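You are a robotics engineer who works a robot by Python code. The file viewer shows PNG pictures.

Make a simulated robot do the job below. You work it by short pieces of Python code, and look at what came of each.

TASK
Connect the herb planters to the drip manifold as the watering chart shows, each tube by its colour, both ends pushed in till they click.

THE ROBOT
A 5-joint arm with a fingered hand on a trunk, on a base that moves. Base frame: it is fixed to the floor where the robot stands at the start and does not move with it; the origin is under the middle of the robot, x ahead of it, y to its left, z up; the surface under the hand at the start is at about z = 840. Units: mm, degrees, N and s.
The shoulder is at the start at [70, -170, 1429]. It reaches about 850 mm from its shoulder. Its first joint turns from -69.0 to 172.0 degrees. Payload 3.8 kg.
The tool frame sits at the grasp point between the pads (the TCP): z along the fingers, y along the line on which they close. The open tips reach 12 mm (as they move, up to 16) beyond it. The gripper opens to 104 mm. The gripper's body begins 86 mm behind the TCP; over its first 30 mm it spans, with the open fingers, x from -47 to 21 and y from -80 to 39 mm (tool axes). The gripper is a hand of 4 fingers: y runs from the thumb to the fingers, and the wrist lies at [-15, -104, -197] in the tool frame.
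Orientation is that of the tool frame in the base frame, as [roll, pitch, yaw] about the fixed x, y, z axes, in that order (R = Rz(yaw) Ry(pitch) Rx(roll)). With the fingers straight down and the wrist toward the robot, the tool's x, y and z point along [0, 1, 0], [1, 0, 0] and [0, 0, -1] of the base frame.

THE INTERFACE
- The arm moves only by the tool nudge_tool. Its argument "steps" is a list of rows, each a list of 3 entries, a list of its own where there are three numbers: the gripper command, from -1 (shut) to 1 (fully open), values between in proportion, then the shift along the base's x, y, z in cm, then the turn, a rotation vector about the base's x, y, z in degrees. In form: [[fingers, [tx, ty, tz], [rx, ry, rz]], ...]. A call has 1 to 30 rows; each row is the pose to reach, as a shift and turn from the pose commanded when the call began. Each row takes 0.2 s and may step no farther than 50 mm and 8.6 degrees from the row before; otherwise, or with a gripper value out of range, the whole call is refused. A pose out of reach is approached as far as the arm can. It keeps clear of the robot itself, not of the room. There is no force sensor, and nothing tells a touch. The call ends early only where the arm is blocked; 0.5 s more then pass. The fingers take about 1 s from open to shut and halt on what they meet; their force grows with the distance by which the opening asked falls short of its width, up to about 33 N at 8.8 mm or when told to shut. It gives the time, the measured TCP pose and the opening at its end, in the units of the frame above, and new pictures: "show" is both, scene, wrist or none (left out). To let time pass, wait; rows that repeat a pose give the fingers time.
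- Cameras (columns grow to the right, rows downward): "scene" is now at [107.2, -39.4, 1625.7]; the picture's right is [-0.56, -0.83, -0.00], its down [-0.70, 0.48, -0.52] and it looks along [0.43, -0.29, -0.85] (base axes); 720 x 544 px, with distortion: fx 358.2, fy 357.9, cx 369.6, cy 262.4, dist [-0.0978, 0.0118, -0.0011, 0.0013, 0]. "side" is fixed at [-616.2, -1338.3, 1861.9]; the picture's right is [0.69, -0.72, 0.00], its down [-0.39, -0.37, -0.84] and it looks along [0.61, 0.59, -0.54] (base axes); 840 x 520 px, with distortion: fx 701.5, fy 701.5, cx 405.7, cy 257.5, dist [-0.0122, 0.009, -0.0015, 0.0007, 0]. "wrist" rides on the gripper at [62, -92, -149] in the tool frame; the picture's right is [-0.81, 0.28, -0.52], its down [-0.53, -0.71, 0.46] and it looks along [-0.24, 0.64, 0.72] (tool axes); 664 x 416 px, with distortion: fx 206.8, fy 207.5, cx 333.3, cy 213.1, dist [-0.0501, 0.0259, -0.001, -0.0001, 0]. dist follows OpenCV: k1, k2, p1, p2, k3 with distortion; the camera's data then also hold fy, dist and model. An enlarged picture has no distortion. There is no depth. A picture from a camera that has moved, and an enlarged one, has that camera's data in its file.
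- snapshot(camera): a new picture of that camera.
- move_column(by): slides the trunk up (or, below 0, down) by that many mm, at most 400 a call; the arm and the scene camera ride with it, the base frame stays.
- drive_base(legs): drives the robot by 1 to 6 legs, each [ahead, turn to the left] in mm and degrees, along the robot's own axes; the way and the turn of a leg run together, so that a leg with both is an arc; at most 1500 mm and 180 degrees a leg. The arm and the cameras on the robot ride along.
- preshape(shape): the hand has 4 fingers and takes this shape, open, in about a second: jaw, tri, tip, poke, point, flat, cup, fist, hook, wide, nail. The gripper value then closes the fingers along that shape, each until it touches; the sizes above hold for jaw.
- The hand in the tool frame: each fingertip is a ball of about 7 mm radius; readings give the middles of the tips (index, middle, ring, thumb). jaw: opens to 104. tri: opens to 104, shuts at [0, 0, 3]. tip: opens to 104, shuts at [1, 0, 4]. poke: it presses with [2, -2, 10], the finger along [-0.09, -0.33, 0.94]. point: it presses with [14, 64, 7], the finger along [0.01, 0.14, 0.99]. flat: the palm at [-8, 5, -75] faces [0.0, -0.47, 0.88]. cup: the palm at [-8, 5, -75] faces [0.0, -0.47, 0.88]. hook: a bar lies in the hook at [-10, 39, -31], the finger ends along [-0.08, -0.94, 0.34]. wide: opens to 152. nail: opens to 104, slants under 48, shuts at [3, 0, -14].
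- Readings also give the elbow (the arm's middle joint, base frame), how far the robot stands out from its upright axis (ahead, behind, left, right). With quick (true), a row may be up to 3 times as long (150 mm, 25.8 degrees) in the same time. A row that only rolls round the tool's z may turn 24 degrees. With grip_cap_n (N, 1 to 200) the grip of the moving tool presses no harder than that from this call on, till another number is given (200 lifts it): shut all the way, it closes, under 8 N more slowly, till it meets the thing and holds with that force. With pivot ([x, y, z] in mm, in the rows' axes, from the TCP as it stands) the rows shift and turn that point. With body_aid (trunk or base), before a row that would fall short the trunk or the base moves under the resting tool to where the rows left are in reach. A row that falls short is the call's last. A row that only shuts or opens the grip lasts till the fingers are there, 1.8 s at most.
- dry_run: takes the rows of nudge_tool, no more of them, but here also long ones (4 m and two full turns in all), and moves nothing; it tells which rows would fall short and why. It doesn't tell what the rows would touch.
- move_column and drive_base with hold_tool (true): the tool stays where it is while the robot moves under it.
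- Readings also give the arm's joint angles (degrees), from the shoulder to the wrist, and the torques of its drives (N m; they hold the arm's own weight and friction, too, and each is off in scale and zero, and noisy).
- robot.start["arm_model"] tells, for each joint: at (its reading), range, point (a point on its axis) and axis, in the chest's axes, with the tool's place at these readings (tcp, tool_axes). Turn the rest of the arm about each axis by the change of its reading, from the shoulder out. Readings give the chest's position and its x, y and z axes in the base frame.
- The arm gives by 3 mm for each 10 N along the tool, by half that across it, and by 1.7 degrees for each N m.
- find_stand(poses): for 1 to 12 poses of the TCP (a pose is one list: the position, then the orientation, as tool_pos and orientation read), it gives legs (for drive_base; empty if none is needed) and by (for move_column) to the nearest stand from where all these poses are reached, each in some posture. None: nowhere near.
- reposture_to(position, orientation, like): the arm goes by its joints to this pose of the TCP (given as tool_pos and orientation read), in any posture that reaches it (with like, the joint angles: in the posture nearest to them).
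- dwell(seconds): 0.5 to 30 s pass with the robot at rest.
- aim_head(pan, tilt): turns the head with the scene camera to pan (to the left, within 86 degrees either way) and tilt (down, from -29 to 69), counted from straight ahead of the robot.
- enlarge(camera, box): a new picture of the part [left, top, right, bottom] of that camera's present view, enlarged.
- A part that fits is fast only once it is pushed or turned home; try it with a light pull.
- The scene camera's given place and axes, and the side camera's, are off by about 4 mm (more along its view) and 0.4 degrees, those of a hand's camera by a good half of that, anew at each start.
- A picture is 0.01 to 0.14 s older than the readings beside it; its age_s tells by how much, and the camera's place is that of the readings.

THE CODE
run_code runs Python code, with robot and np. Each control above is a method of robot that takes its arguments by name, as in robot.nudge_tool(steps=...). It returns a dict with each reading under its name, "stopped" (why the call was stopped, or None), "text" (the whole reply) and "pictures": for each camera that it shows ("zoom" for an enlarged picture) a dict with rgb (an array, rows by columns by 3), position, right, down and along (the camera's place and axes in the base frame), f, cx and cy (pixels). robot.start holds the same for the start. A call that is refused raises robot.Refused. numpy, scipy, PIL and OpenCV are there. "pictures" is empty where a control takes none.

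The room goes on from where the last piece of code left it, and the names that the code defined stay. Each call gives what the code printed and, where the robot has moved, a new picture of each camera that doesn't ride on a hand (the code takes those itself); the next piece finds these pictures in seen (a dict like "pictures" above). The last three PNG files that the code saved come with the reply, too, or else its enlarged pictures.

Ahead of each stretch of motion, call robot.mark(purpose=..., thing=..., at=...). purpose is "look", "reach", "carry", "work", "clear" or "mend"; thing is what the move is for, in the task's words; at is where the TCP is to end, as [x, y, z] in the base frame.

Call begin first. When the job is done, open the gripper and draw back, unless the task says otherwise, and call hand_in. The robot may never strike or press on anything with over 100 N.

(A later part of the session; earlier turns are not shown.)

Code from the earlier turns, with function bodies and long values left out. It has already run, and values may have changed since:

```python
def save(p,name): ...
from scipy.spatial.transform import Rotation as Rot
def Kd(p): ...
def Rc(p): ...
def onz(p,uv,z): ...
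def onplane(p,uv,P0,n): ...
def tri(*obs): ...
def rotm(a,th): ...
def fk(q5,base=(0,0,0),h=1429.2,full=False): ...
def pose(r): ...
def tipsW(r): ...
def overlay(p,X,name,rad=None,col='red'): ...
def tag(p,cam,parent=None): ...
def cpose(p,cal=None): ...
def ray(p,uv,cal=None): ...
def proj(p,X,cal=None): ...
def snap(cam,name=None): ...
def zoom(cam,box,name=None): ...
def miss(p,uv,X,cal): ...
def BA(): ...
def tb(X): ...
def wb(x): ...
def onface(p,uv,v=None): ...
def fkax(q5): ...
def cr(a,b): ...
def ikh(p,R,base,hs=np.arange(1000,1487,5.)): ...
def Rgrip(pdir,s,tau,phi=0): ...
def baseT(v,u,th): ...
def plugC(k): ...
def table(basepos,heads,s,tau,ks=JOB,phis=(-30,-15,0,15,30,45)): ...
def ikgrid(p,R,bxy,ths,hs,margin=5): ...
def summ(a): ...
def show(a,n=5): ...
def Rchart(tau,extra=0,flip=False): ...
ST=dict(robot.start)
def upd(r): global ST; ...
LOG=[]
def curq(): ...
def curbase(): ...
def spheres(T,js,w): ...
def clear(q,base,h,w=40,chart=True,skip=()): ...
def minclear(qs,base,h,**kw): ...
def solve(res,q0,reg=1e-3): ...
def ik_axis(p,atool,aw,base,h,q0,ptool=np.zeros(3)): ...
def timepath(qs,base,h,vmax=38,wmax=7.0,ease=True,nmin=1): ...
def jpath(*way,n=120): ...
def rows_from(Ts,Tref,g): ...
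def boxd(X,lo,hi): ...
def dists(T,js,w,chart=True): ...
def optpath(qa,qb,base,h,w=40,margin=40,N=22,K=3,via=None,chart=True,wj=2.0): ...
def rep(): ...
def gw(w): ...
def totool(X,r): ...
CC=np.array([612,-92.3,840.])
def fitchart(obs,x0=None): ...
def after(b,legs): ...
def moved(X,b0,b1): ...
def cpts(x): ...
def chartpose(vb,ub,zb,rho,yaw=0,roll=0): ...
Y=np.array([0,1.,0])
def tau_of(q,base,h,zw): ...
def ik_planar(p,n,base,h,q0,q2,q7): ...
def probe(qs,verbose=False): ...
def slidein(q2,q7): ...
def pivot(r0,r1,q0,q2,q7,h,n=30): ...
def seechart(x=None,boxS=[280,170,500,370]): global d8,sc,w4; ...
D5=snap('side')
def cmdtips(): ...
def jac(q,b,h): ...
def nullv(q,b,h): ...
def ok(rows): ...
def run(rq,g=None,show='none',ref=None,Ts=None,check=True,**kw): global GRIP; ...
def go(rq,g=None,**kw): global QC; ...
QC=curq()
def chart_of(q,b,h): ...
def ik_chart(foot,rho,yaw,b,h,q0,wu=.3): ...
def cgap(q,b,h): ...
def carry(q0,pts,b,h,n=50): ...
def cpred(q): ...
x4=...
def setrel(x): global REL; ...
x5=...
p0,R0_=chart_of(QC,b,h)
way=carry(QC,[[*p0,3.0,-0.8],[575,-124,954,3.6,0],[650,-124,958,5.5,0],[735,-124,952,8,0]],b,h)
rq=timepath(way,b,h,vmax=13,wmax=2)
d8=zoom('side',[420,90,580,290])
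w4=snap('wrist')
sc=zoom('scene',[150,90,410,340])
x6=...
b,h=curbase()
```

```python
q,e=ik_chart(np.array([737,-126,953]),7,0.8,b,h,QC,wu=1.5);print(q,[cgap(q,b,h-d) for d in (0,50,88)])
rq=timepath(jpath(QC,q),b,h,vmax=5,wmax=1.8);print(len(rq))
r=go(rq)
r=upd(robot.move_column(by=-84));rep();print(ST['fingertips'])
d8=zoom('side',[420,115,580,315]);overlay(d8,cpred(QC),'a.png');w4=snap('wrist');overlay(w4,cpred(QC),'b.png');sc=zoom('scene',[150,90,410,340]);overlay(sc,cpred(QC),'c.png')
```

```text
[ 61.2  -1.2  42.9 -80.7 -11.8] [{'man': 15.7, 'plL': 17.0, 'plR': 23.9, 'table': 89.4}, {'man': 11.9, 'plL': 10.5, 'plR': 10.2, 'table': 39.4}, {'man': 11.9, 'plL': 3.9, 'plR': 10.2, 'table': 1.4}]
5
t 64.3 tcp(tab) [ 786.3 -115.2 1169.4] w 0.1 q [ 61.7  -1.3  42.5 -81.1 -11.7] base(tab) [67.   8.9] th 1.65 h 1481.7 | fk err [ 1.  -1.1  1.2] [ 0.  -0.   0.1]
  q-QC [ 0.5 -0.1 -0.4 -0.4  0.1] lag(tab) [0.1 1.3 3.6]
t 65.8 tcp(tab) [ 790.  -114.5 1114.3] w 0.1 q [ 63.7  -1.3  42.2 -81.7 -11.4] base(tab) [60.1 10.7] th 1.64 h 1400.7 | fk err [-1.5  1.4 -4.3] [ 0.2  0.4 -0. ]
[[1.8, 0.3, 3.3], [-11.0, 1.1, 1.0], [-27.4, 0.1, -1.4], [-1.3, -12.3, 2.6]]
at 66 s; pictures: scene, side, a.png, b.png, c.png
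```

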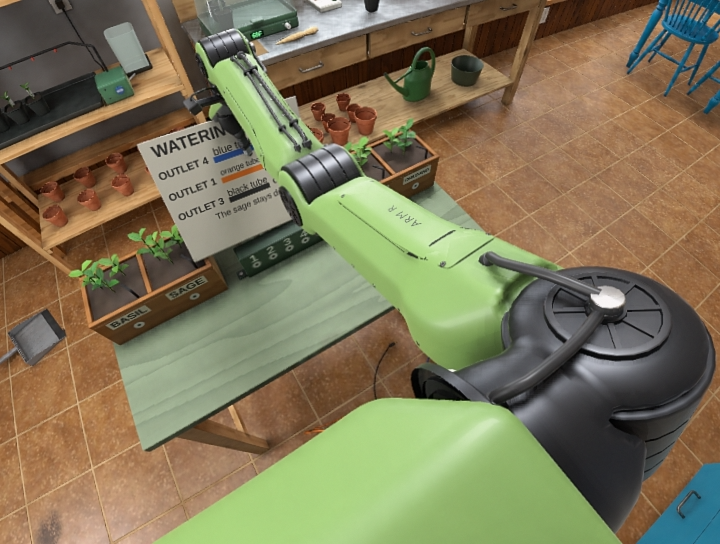

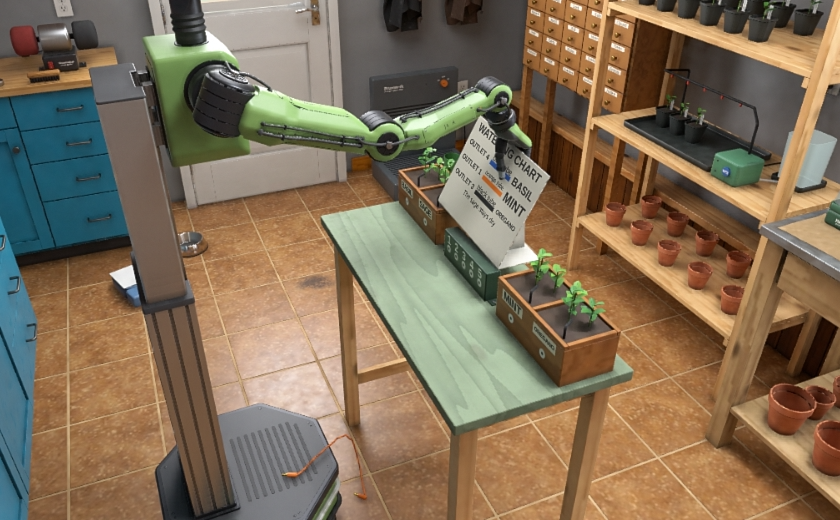

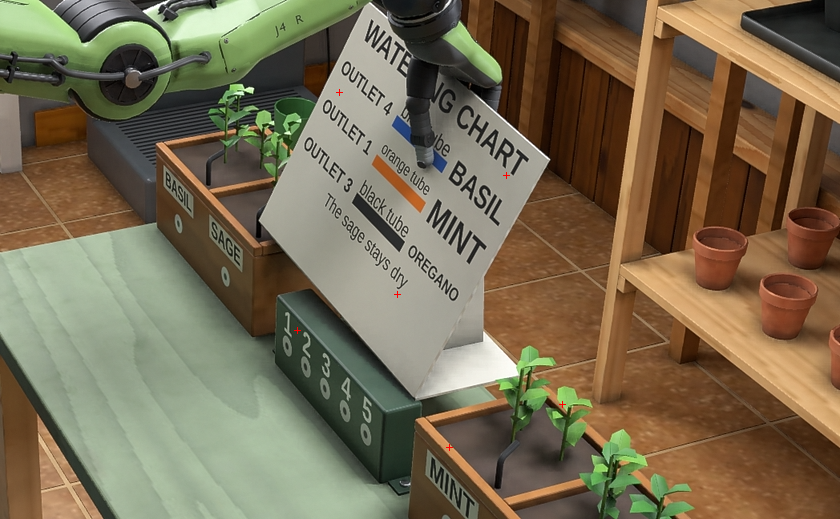

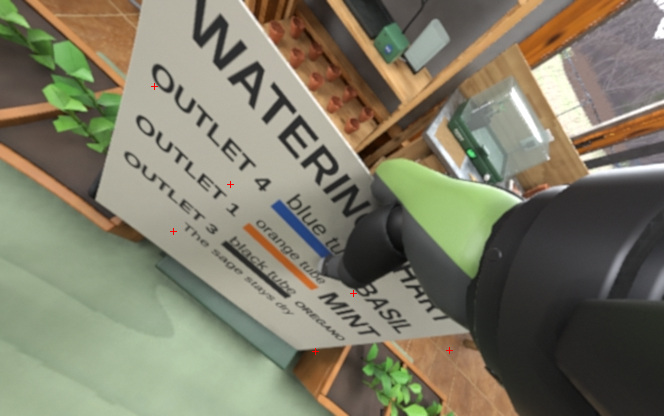

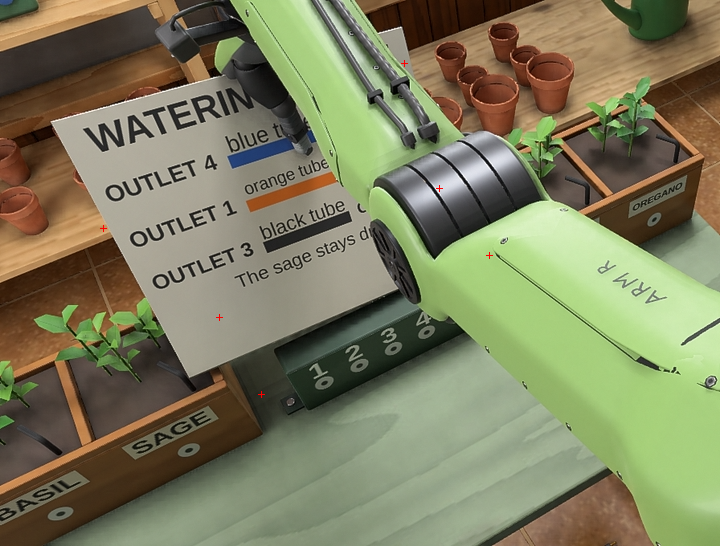

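```python
print(ST['text']);print(LOG[-2]['joint torques'])
robot.mark(purpose='mend',thing='watering chart',at=(np.array(ST['tool_pos'])+[0,0,15]).round().tolist())
r=upd(robot.move_column(by=42));rep();print(ST['fingertips'],ST['joint torques'])
d8=zoom('side',[420,100,580,300],'a.png');w4=snap('wrist','b.png');sc=zoom('scene',[120,90,400,340],'c.png')
```

```text
time_s: 65.8
tool_pos: [678.8, -420.0, 1114.3]
orientation: [-167.3, 4.2, 79.7]
width: 0.1
shape: jaw
fingertips: [[1.8, 0.3, 3.3], [-11.0, 1.1, 1.0], [-27.4, 0.1, -1.4], [-1.3, -12.3, 2.6]]
joint angles: [63.7, -1.3, 0.0, 42.2, 0.0, -81.7, -11.4]
joint torques: [-4.54, -3.32, 0.07, -5.57, 0.1, -1.83, -0.27]
elbow: [368.1, -313.0, 1280.7]
trunk travel left (down, up): [-853.0, 87.0]
robot x, y, heading: [66.1, -16.1, -21.8]
stands out: [781.0, 272.0, 309.0, 309.0]
chest position: [59.4, -14.2, 1400.7]
chest axes: [[0.9281, -0.3723, 0.0054], [0.3723, 0.9281, -0.0002], [-0.005, 0.0022, 1.0]]
head pan, tilt: [-34.2, 58.4]
[17.24, -1.21, -0.01, 3.85, 0.08, 0.66, 0.19]
t 67.0 tcp(tab) [ 787.1 -116.7 1126.5] w 0.1 q [ 61.3  -1.2  42.5 -80.6 -12. ] base(tab) [68.  10.3] th 1.67 h 1442.0 | fk err [1.6 0.5 0.3] [-0.1 -0.1  0.1]
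[[9.1, 2.2, 4.3], [-11.0, 1.1, 1.0], [-27.4, 0.1, -1.4], [2.4, -9.7, 3.0]] [18.15, -0.23, -0.04, 4.66, 0.06, 0.51, 0.01]
at 67 s; pictures: scene, side, a.png, b.png, c.png
```

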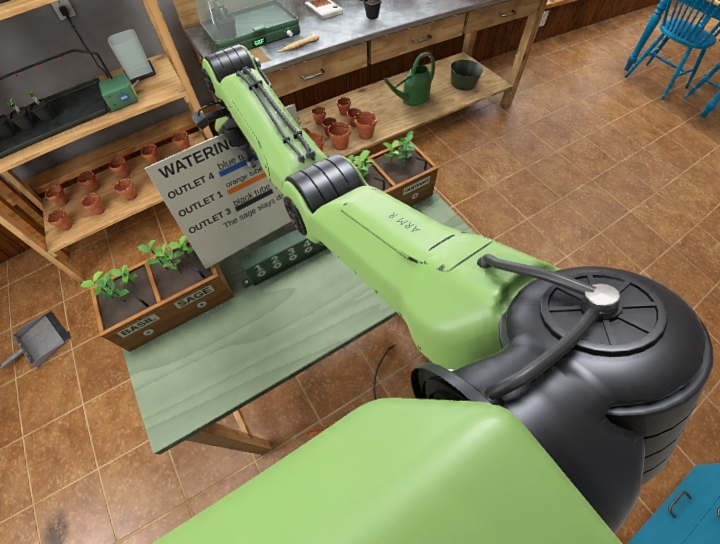

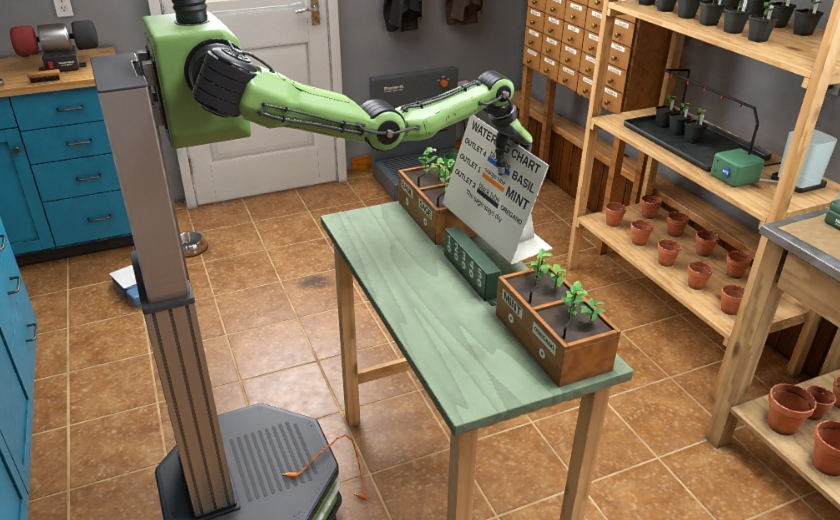

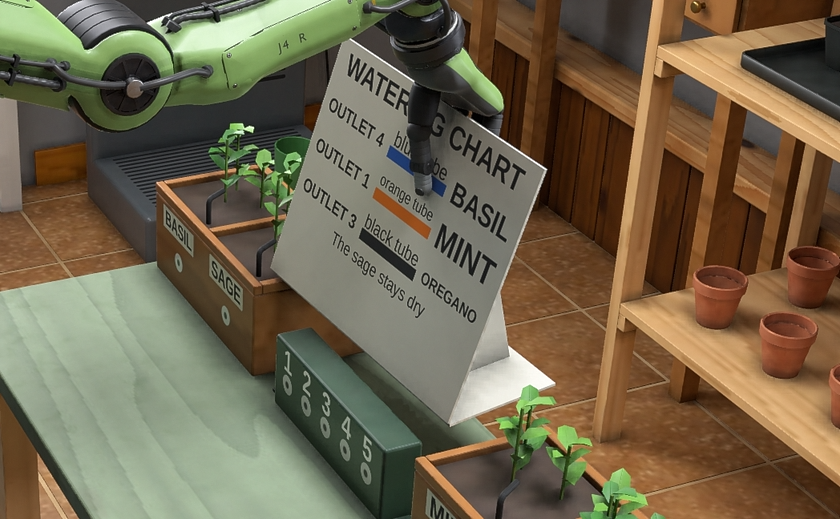

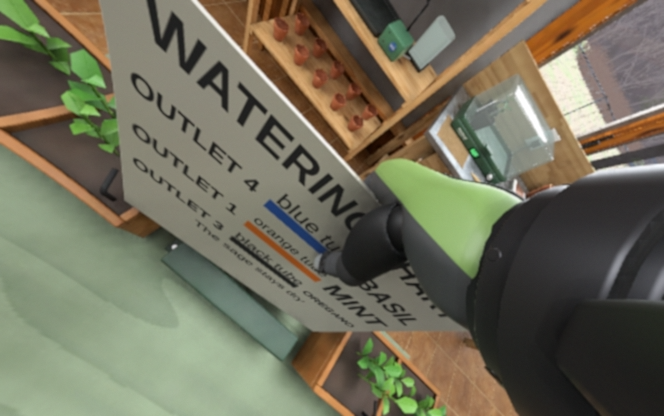

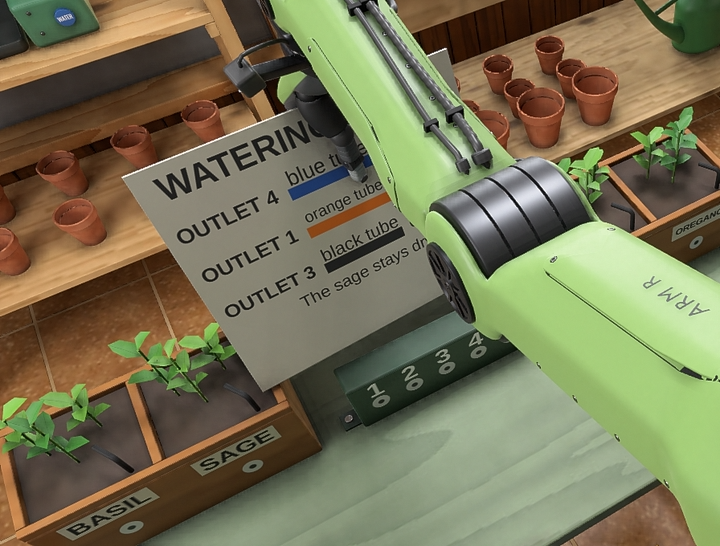

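```python
x7=fitchart([('TL',d8,(347,40)),('TR',d8,(546,168)),('BL',d8,(272,268)),('BR',d8,(449,423)),('KR',d8,(555,385)),('TL',sc,(123,178)),('TR',sc,(443,49)),('BL',sc,(263,391)),('BL',w4,(125,201)),('BR',w4,(311,332))],x6)
setrel(x7);print(cgap(QC,*curbase()))
d9=zoom('side',[425,195,505,255],'a.png');w5=zoom('wrist',[60,130,260,330],'b.png');sc3=zoom('scene',[185,230,275,310],'c.png')
```

```text
shift [177.4  12.4 109.4] rot(v,u,z) [ 3.1 -3.2  6. ] rms 2.83
  TL [ 786.    67.6 1205.7]
  TR [ 819.5 -249.7 1189.6]
  BL [711.3  72.3 955.8]
  BR [ 745.3 -245.4  939.7]
  KR [ 867.8 -232.5  947.3]
  KL [833.8  85.  963.4]
n in tool [-0.09, 0.995, 0.051] z in tool [0.153, -0.037, 0.988] foot [728.4 -86.3 945.8] tcp in chart [ 67.3 -26.2 179.3]
{'man': 20.7, 'plL': -1.1, 'plR': 48.6, 'table': 97.8}
at 67 s; pictures: a.png, b.png, c.png
```

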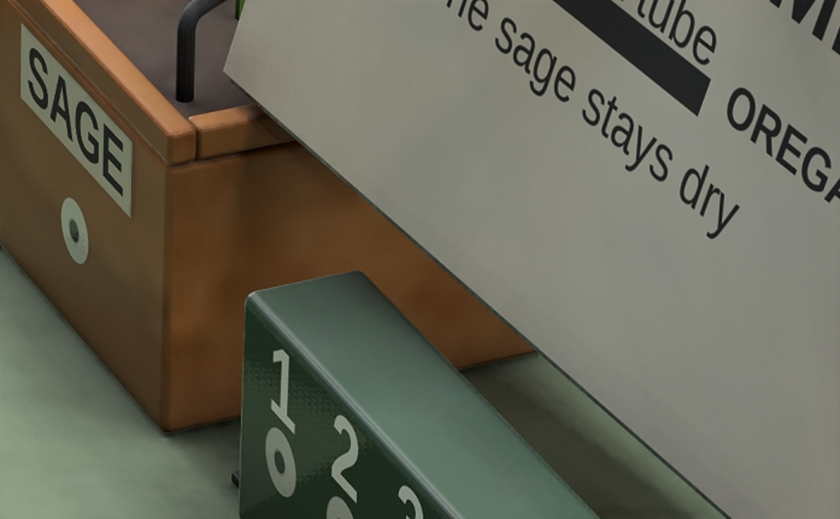

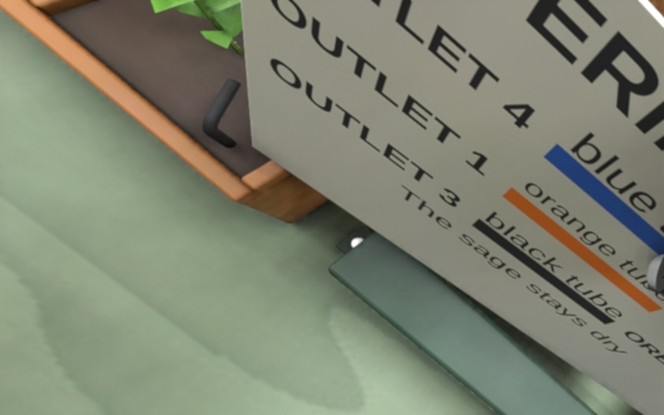

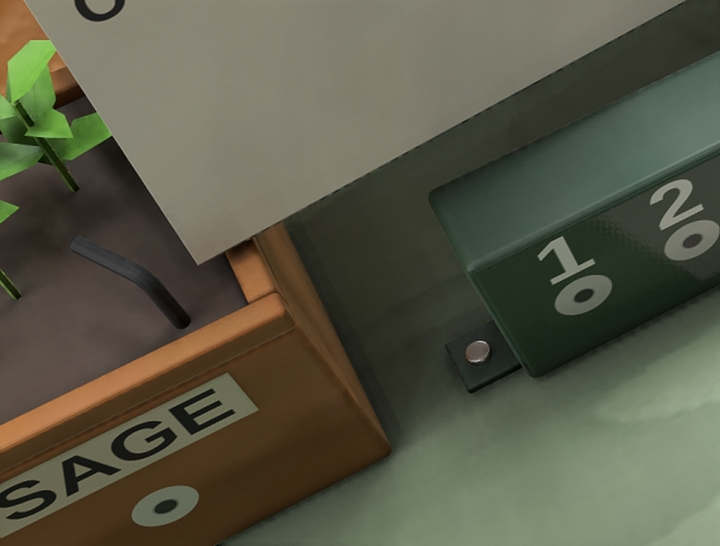

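```python
b,h=curbase()
p0,R0_=chart_of(QC,b,h);print(p0,np.degrees(Rot.from_matrix(R0_).as_rotvec()))
q,e=ik_chart(np.array([757,-120,957]),6,4.5,b,h,QC,wu=1.5);p,Rm=chart_of(q,b,h);print(q,p,np.degrees(Rot.from_matrix(Rm).as_rotvec()),tb(fk(q,b,h)[:3,3]),[cgap(q,b,h-d) for d in (0,50,100)])
qm,e=ik_chart(np.array([735,-95,956]),4,5.5,b,h,QC,wu=1.5)
rq=timepath(jpath(QC,qm,q),b,h,vmax=9,wmax=2);print(len(rq))
r=go(rq);print(ST['fingertips'])
d8=zoom('side',[420,100,580,300]);overlay(d8,cpred(QC),'a.png');w4=snap('wrist');overlay(w4,cpred(QC),'b.png');sc=zoom('scene',[120,90,400,340]);overlay(sc,cpred(QC),'c.png')
```

```text
[728.4 -86.3 945.8] [ 3.1 -3.2  6. ]
[ 64.    1.3  39.4 -77.1 -12.4] [ 757.  -120.1  957. ] [ 1.6 -6.1  4.5] [ 807.1 -146.6 1141.8] [{'man': 41.9, 'plL': 14.4, 'plR': 14.5, 'table': 113.3}, {'man': 23.5, 'plL': 7.6, 'plR': 14.3, 'table': 63.3}, {'man': 23.5, 'plL': 7.6, 'plR': 14.2, 'table': 13.3}]
7
t 68.6 tcp(tab) [ 806.4 -148.3 1142.6] w 0.1 q [ 64.3   1.3  38.9 -77.3 -12.7] base(tab) [67.7 10.3] th 1.66 h 1442.1 | fk err [0.5 1.  0.4] [-0.1 -0.1 -0. ]
  q-QC [ 0.3  0.  -0.5 -0.2 -0.3] lag(tab) [-0.3 -0.5  1. ]
[[5.5, 1.9, 4.2], [-11.0, 1.1, 1.0], [-27.4, 0.1, -1.4], [0.8, -9.8, 2.9]]
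at 69 s; pictures: scene, side, a.png, b.png, c.png
```

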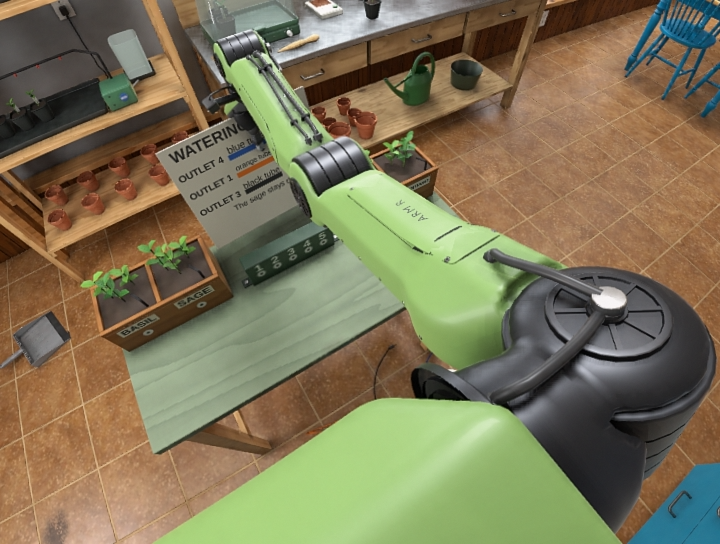

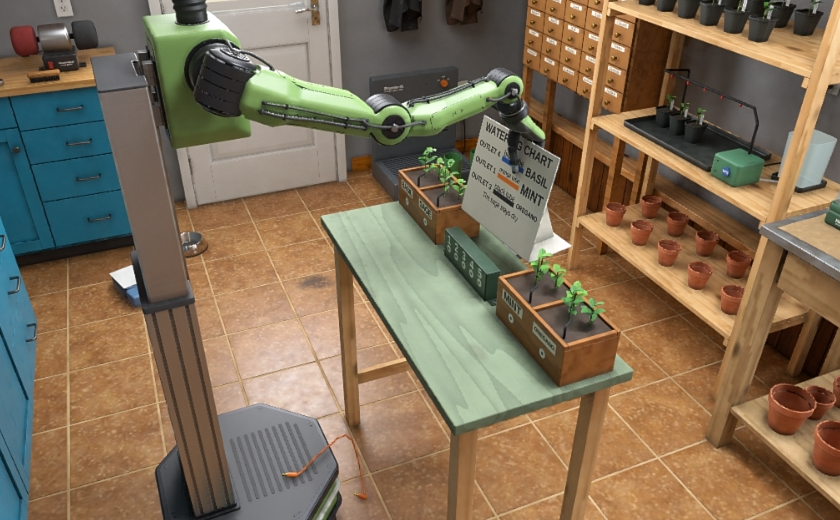

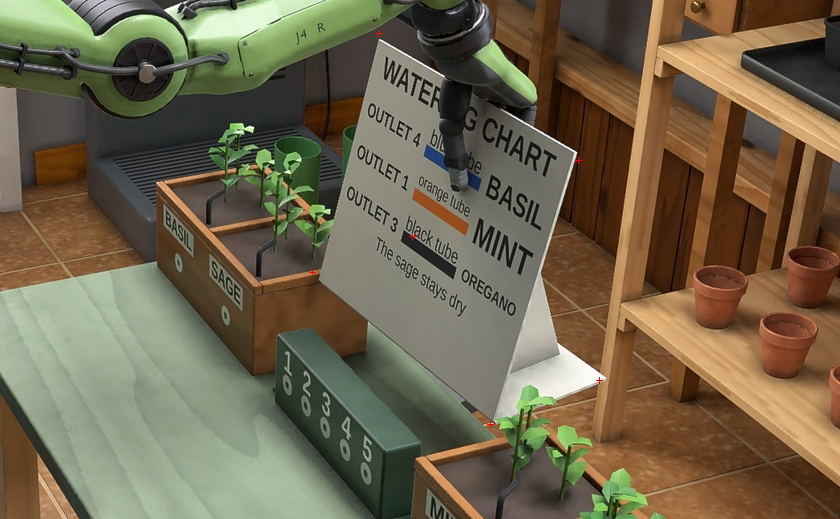

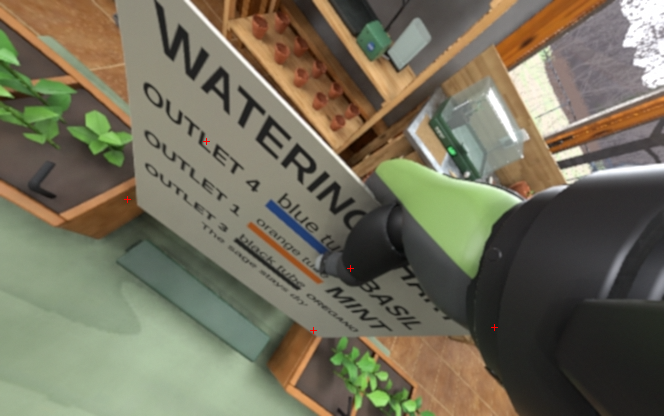

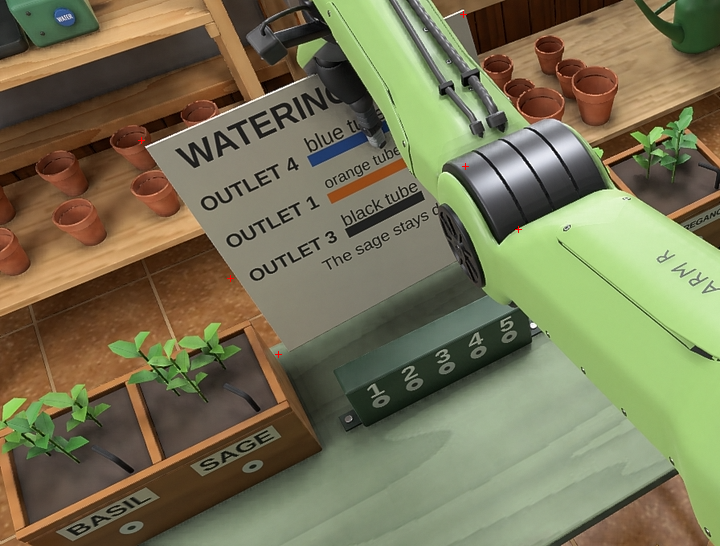

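```python
x8=fitchart([('TL',d8,(379,40)),('TR',d8,(577,151)),('BL',d8,(320,280)),('BR',d8,(493,422)),('KR',d8,(604,376)),('TL',sc,(148,146)),('TR',sc,(463,10)),('BL',sc,(288,352)),('BL',w4,(137,205)),('BR',w4,(313,336))],x7)
setrel(x8);b,h=curbase();print([cgap(QC,b,h-d) for d in (0,50,100)])
print('plR rim',tb(tri((w4,(270,366)),(d8,(416,462)))[0]),'plL rim',tb(tri((w4,(75,233)),(sc,(283,396)),(d8,(253,291)))[0]))
```

```text
shift [205.7 -32.  124.2] rot(v,u,z) [-0.8 -6.4  3.5] rms 3.32
  TL [ 807.1   39.4 1210.4]
  TR [ 826.1 -279.5 1215.7]
  BL [746.9  31.4 956.7]
  BR [ 766.3 -287.9  962.1]
  KR [ 888.7 -280.1  976.1]
  KL [869.2  39.1 970.7]
n in tool [-0.117, 0.992, 0.05] z in tool [0.118, -0.036, 0.992] foot [ 756.8 -128.1  957.4] tcp in chart [ 68.9 -24.9 177.6]
[{'man': 39.7, 'plL': 18.6, 'plR': 8.1, 'table': 114.7}, {'man': 25.5, 'plL': 16.8, 'plR': 6.2, 'table': 64.7}, {'man': 25.5, 'plL': 16.8, 'plR': 6.2, 'table': 14.7}]
plR rim [ 696.8 -265.6  923.9] plL rim [687.5  47.9 951.7]
at 69 s; pictures: none, as the robot has not moved
```

```python
q,e=ik_chart(np.array([756,-119,940]),6.8,2.5,b,h,QC,wu=1.5);p,Rm=chart_of(q,b,h);print(q,p,np.degrees(Rot.from_matrix(Rm).as_rotvec()),[cgap(q,b,h-d) for d in (0,50,90)])
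qm,e=ik_chart(np.array([756,-120,957]),6.5,3,b,h,QC,wu=1.5)
r=go([qm,(qm+q)/2,q])
r=upd(robot.move_column(by=-50));rep();print(ST['fingertips'],ST['joint torques'])
d8=zoom('side',[420,120,580,320]);overlay(d8,cpred(QC),'a.png');w4=snap('wrist');overlay(w4,cpred(QC),'b.png');sc=zoom('scene',[120,90,400,340]);overlay(sc,cpred(QC),'c.png')
```

```text
[ 61.9   0.9  40.1 -75.4 -10.9] [ 756. -119.  940.] [-0.  -6.8  2.5] [{'man': 30.7, 'plL': 9.2, 'plR': 15.2, 'table': 99.5}, {'man': 26.9, 'plL': 9.2, 'plR': 15.2, 'table': 49.5}, {'man': 26.9, 'plL': 9.2, 'plR': 15.2, 'table': 9.5}]
t 69.7 tcp(tab) [ 802.8 -141.1 1124.8] w 0.1 q [ 62.    0.9  40.  -75.6 -11. ] base(tab) [67.6 10.4] th 1.66 h 1442.1 | fk err [ 0.9 -0.4  0.1] [-0.  -0.  -0.1]
  q-QC [ 0.1 -0.  -0.1 -0.2 -0.1] lag(tab) [-0.4 -0.   0.4]
t 70.9 tcp(tab) [ 803.6 -142.8 1075.1] w 0.1 q [ 61.9   0.9  40.1 -75.5 -11. ] base(tab) [67.1 10.3] th 1.66 h 1393.6 | fk err [0.6 1.5 0.9] [-0.  -0.  -0.1]
[[4.8, 2.3, 3.3], [-10.0, 0.9, 2.8], [-27.4, 0.1, -1.4], [0.4, -11.3, 2.5]] [17.49, 0.65, 0.07, 4.27, 0.05, 0.8, 0.05]
at 71 s; pictures: scene, side, a.png, b.png, c.png
```

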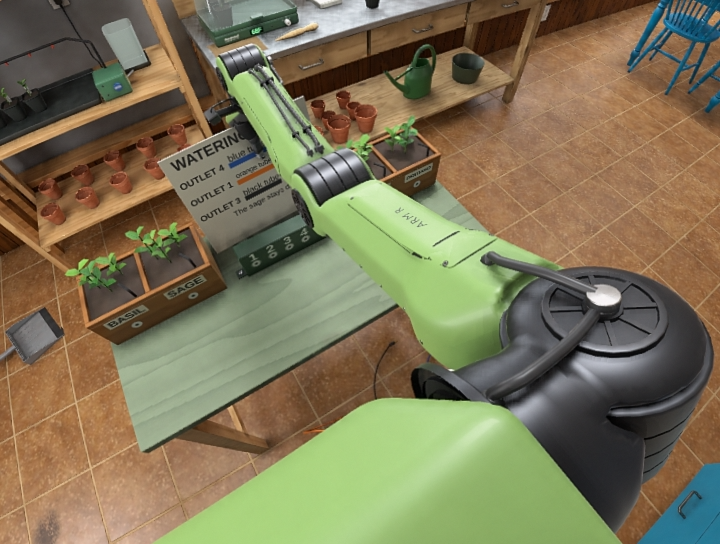

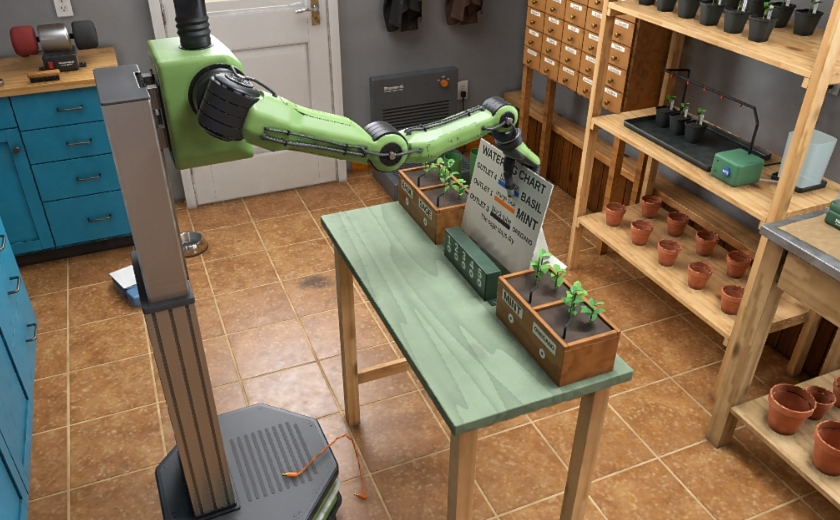

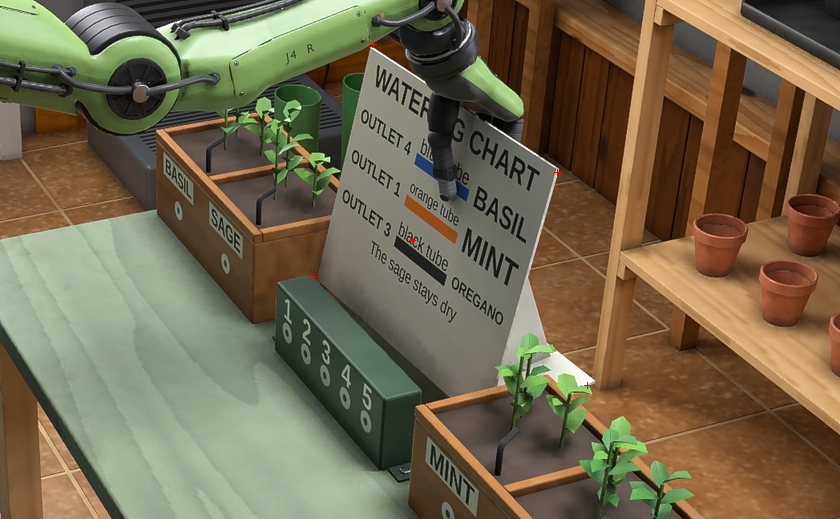

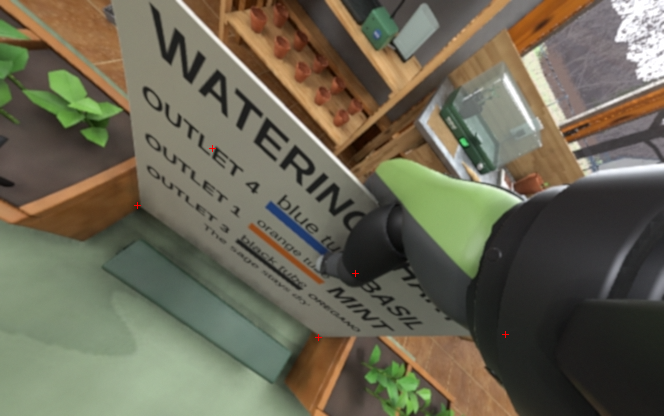

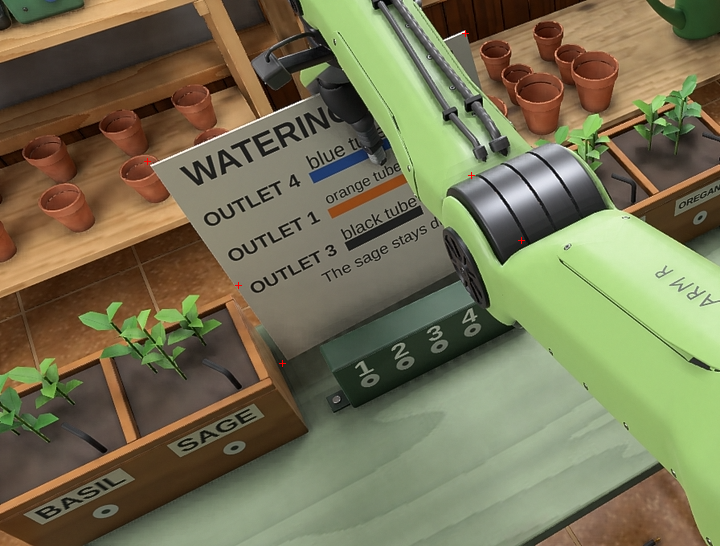

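```python
r=upd(robot.move_column(by=-48));rep();print(ST['fingertips'],ST['joint torques'])
b,h=curbase();T=fk(QC,b,h);print(tb(T[:3,3]))
a_=np.radians(1.0)
q,e=ik_planar(wb([819,-143,1020]),wb(rotm(Y,-a_)@tb(T[:3,1])),b,h,QC,QC[1],QC[4]);print(q,e,tb(fk(q,b,h)[:3,3]))
d8=zoom('side',[420,130,580,330]);overlay(d8,cpred(QC),'a.png');w4=snap('wrist');overlay(w4,cpred(QC),'b.png')
```

```text
t 72.0 tcp(tab) [ 803.9 -141.8 1026.6] w 0.1 q [ 61.9   0.9  39.8 -75.3 -11. ] base(tab) [66.7 10.6] th 1.66 h 1344.7 | fk err [-0.6  1.2 -1.1] [-0.  -0.  -0.1]
[[7.2, 2.3, 3.8], [-10.0, 0.9, 2.8], [-26.0, -1.2, -0.9], [0.4, -11.3, 2.5]] [17.51, 0.26, 0.04, 4.46, 0.07, 0.84, 0.09]
[ 803.4 -140.9 1027.1]
[ 66.9   0.9  27.9 -67.2 -10.9] 2.962122688271538e-13 [ 819.  -140.7 1020. ]
at 72 s; pictures: scene, side, a.png, b.png
```

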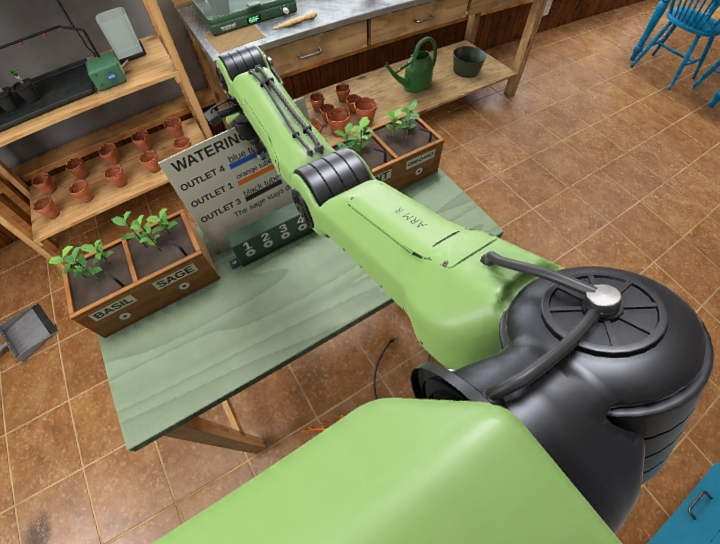

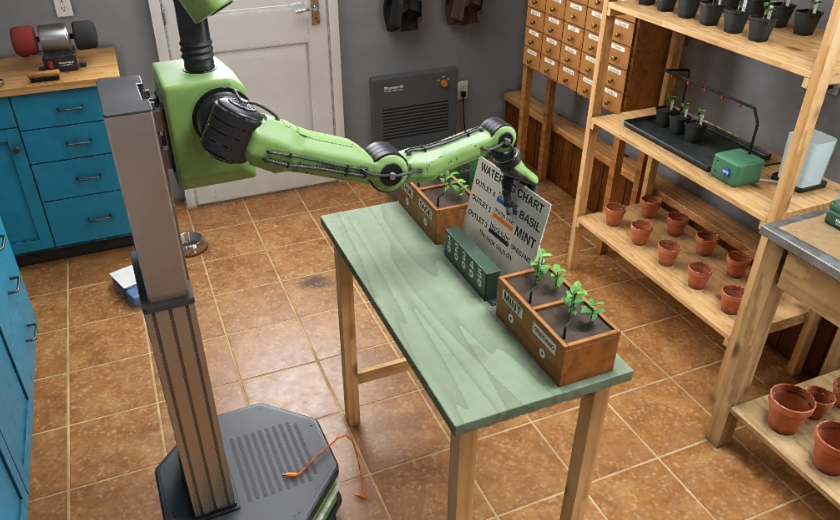

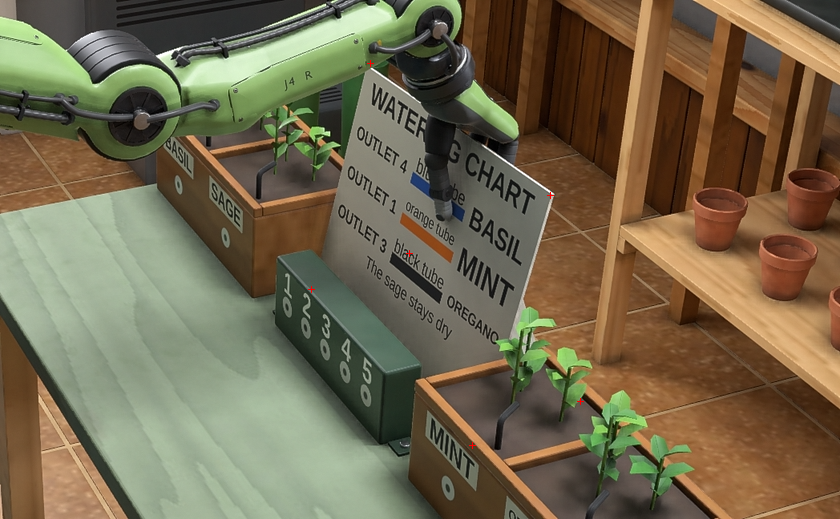

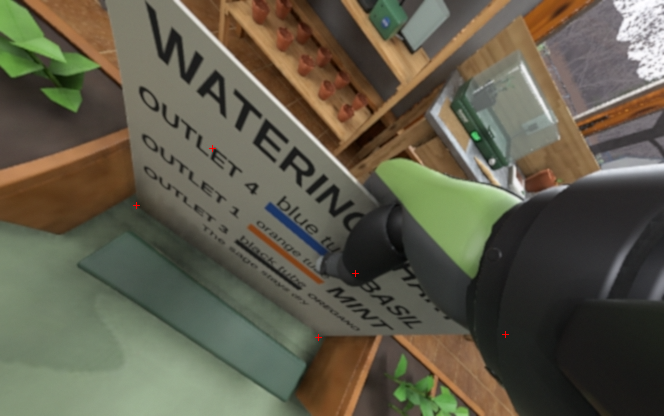

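```python
q,e=ik_planar(wb([820,-143,1018]),wb(rotm(Y,-a_)@tb(T[:3,1])),b,h,QC,QC[1],QC[4]);print(q,e)
rq=list(timepath(jpath(QC,q),b,h,vmax=6,wmax=2));n_=len(rq)
r=go(rq)
robot.mark(purpose='clear',thing='watering chart',at=wb([820,-143,1150]).round().tolist())
r=go([q]*6,[gw(w) for w in (8,16,26,42,70,104)]);print(ST['fingertips'])
d8=zoom('side',[420,130,580,330],'a.png');w4=snap('wrist','b.png');sc=zoom('scene',[120,90,400,340],'c.png')
```

```text
[ 67.5   0.9  26.1 -66.1 -10.9] 1.996105766123867e-13
t 73.3 tcp(tab) [ 819.6 -140.8 1021. ] w 0.1 q [ 67.2   0.9  27.1 -66.6 -11.1] base(tab) [66.2 10.7] th 1.67 h 1344.7 | fk err [ 0.1  0.2 -1.2] [-0.  -0.1 -0. ]
  q-QC [-0.3 -0.   1.  -0.5 -0.2] lag(tab) [ 0.1 -0.1  1.8]
t 82.1 tcp(tab) [ 819.8 -141.8 1017.3] w 97.7 q [ 66.9   0.9  26.9 -66.2 -11. ] base(tab) [66.5 10.5] th 1.66 h 1344.7 | fk err [-0.5  1.2 -1.8] [ 0.1 -0.  -0.1]
  q-QC [-0.6 -0.   0.8 -0.1 -0.1] lag(tab) [-0.9 -0.1 -2.5]
[[6.4, 57.3, 2.9], [-11.5, 59.6, 4.1], [-26.9, 59.0, 0.4], [0.2, -58.8, 2.1]]
at 83 s; pictures: scene, side, a.png, b.png, c.png
```

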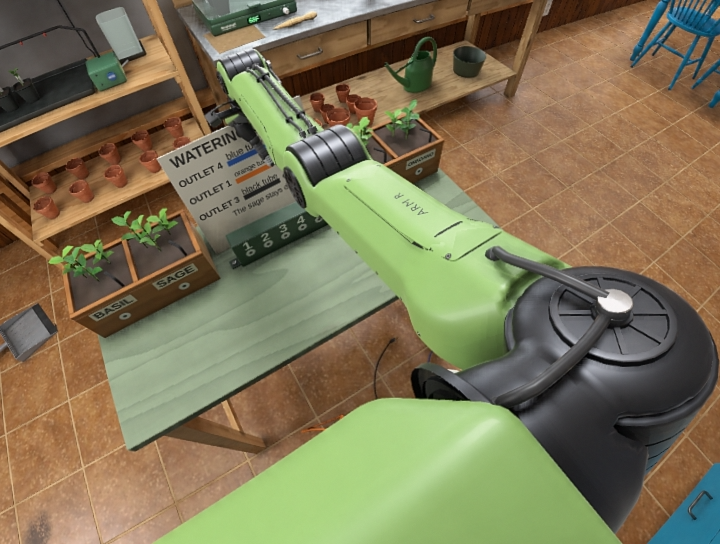

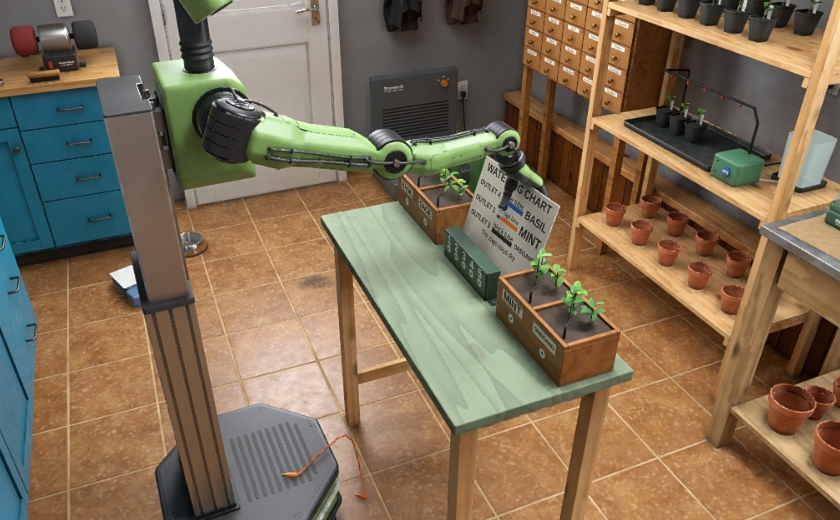

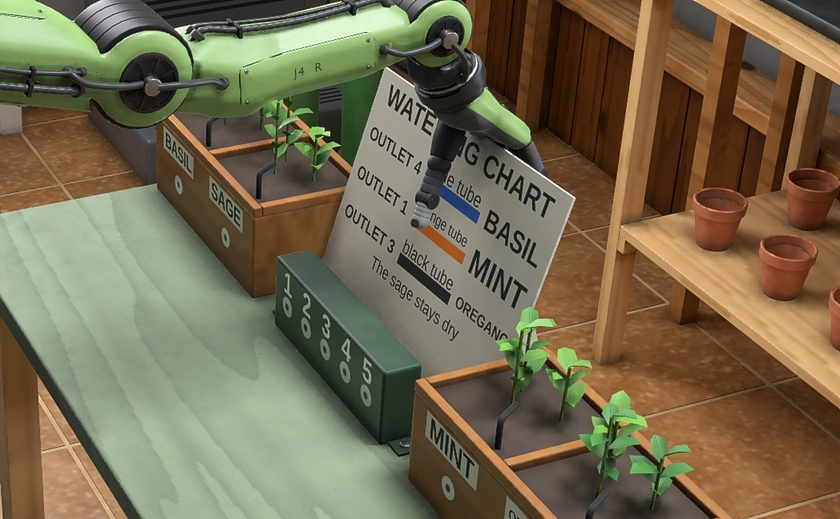

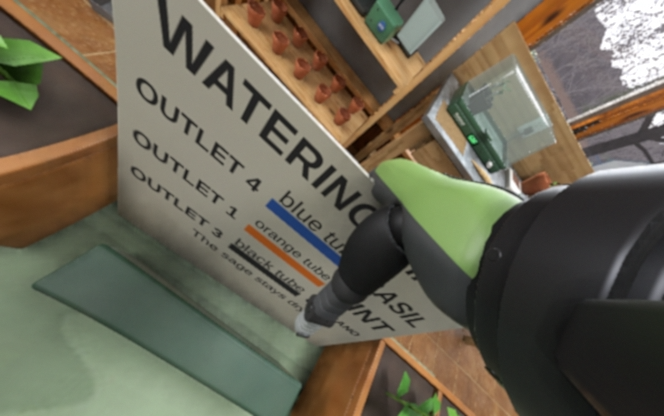

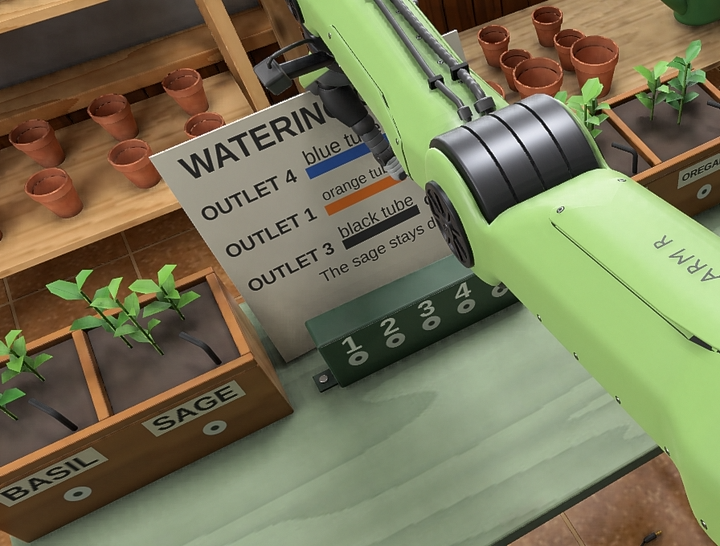

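```python
x9=fitchart([('TL',d8,(387,67)),('TR',d8,(575,196)),('TL',sc,(149,158)),('TR',sc,(457,30)),('BL',sc,(286,364)),('BL',w4,(117,208)),('BR',w4,(323,346))],x8)
setrel(x9)
print(tb(tipsW(ST)))
```

```text
shift [211.6 -24.8   4.7] rot(v,u,z) [-0.  -3.6  3.8] rms 4.38
  TL [ 824.2   43.8 1092.8]
  TR [ 844.9 -275.1 1093.7]
  BL [751.7  38.3 842.4]
  BR [ 772.9 -280.9  843.2]
  KR [ 895.8 -272.6  851.3]
  KL [874.5  46.5 850.4]
n in tool [-0.086, 0.989, 0.119] z in tool [0.12, -0.109, 0.987] foot [ 762.4 -121.2  840.8] tcp in chart [ 67.  -23.8 173.3]
[[ 873.8 -126.3 1004. ]
 [ 879.2 -143.6 1004.2]
 [ 882.  -158.3 1009.4]
 [ 762.4 -151.6 1025.3]]
at 83 s; pictures: none, as the robot has not moved
```

```python
r=upd(robot.move_column(by=120));rep()
d8=zoom('side',[420,130,580,330],'a.png');w4=snap('wrist','b.png');sc=zoom('scene',[120,110,400,350],'c.png')
```

```text
t 87.2 tcp(tab) [ 820.8 -143.  1136.2] w 97.7 q [ 67.4   1.   26.2 -66.1 -11.1] base(tab) [68.   9.3] th 1.66 h 1463.7 | fk err [-0.  -0.4 -0. ] [-0.1 -0.1 -0.1]
at 88 s; pictures: scene, side, a.png, b.png, c.png
```

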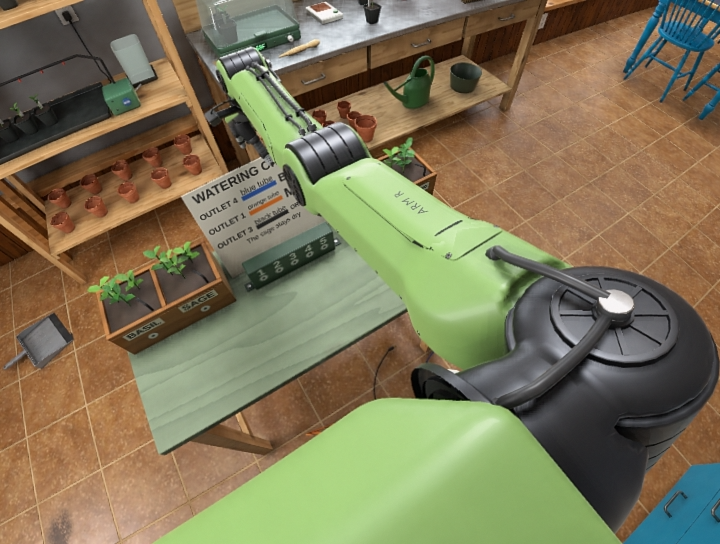

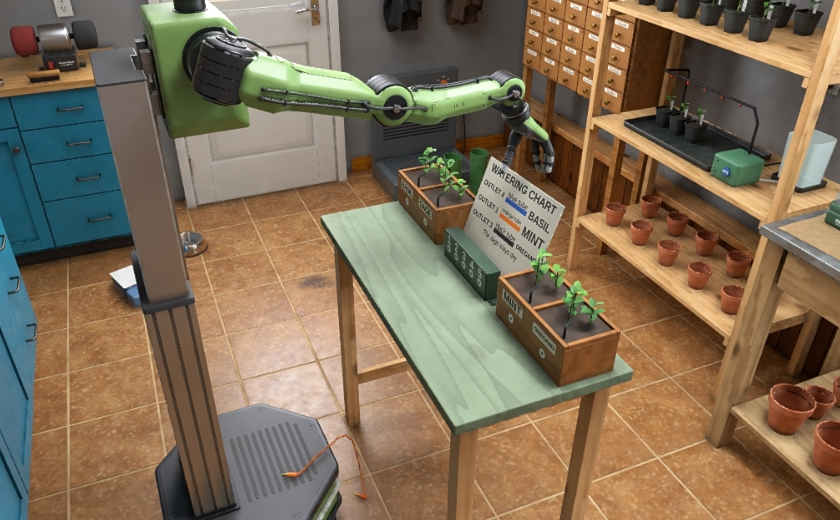

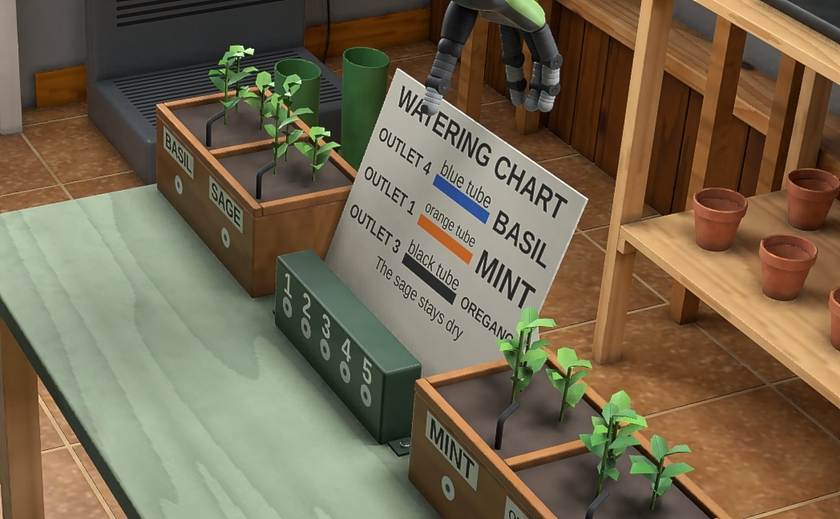

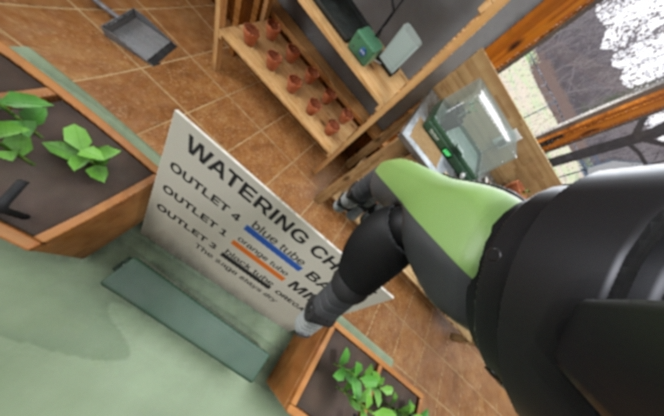

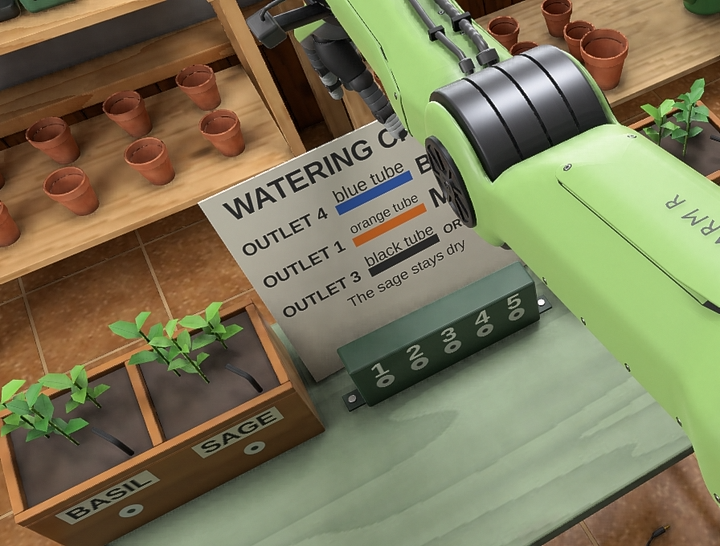

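```python
xP=fitchart([('TL',d8,(397,68)),('TR',d8,(588,199)),('TL',sc,(198,203)),('BL',sc,(316,382)),('BL',w4,(140,231)),('TL',w4,(175,110)),('TR',w4,(393,297))],x9)
Rx=Rot.from_rotvec(np.radians(xP[3:])).as_matrix();CH=CC+xP[:3]+Rx@(np.array([550.6,-92.3,840])-CC);CH[2]=840;print(CH)
d9=zoom('side',[240,410,400,520],'a.png')
sc2=zoom('scene',[280,325,460,460],'b.png')
w5=zoom('wrist',[0,280,250,416],'c.png')
for k,uv in {'blk plug':(390,349),'blk':(375,380),'org':(312,435)}.items():print(k,tb(onz(snap('scene'),uv,7)))
print('org floor',tb(onz(D5,(358,495),7)))
for z in (200,250,300):print('org deck',z,tb(onz(D5,(289,474),z)))
```

```text
shift [212.7 -22.1  -0.7] rot(v,u,z) [ 0.5 -0.4  4.2] rms 1.61
  TL [ 838.    44.6 1088.3]
  TR [ 861.1 -274.  1085.5]
  BL [751.7  40.4 842.3]
  BR [ 775.3 -278.6  839.5]
  KR [ 898.3 -269.4  840.7]
  KL [874.7  49.5 843.5]
[ 763.5 -118.9  840. ]
blk plug [ 567.4 -391.3    7. ]
blk [ 483.3 -251.4    7. ]
org [429.9 105.2   7. ]
org floor [391.  -20.4   7. ]
org deck 200 [181.8 -19.6 200. ]
org deck 250 [175.4 -63.2 250. ]
org deck 300 [ 169.  -106.9  300. ]
at 92 s; pictures: a.png, b.png, c.png
```

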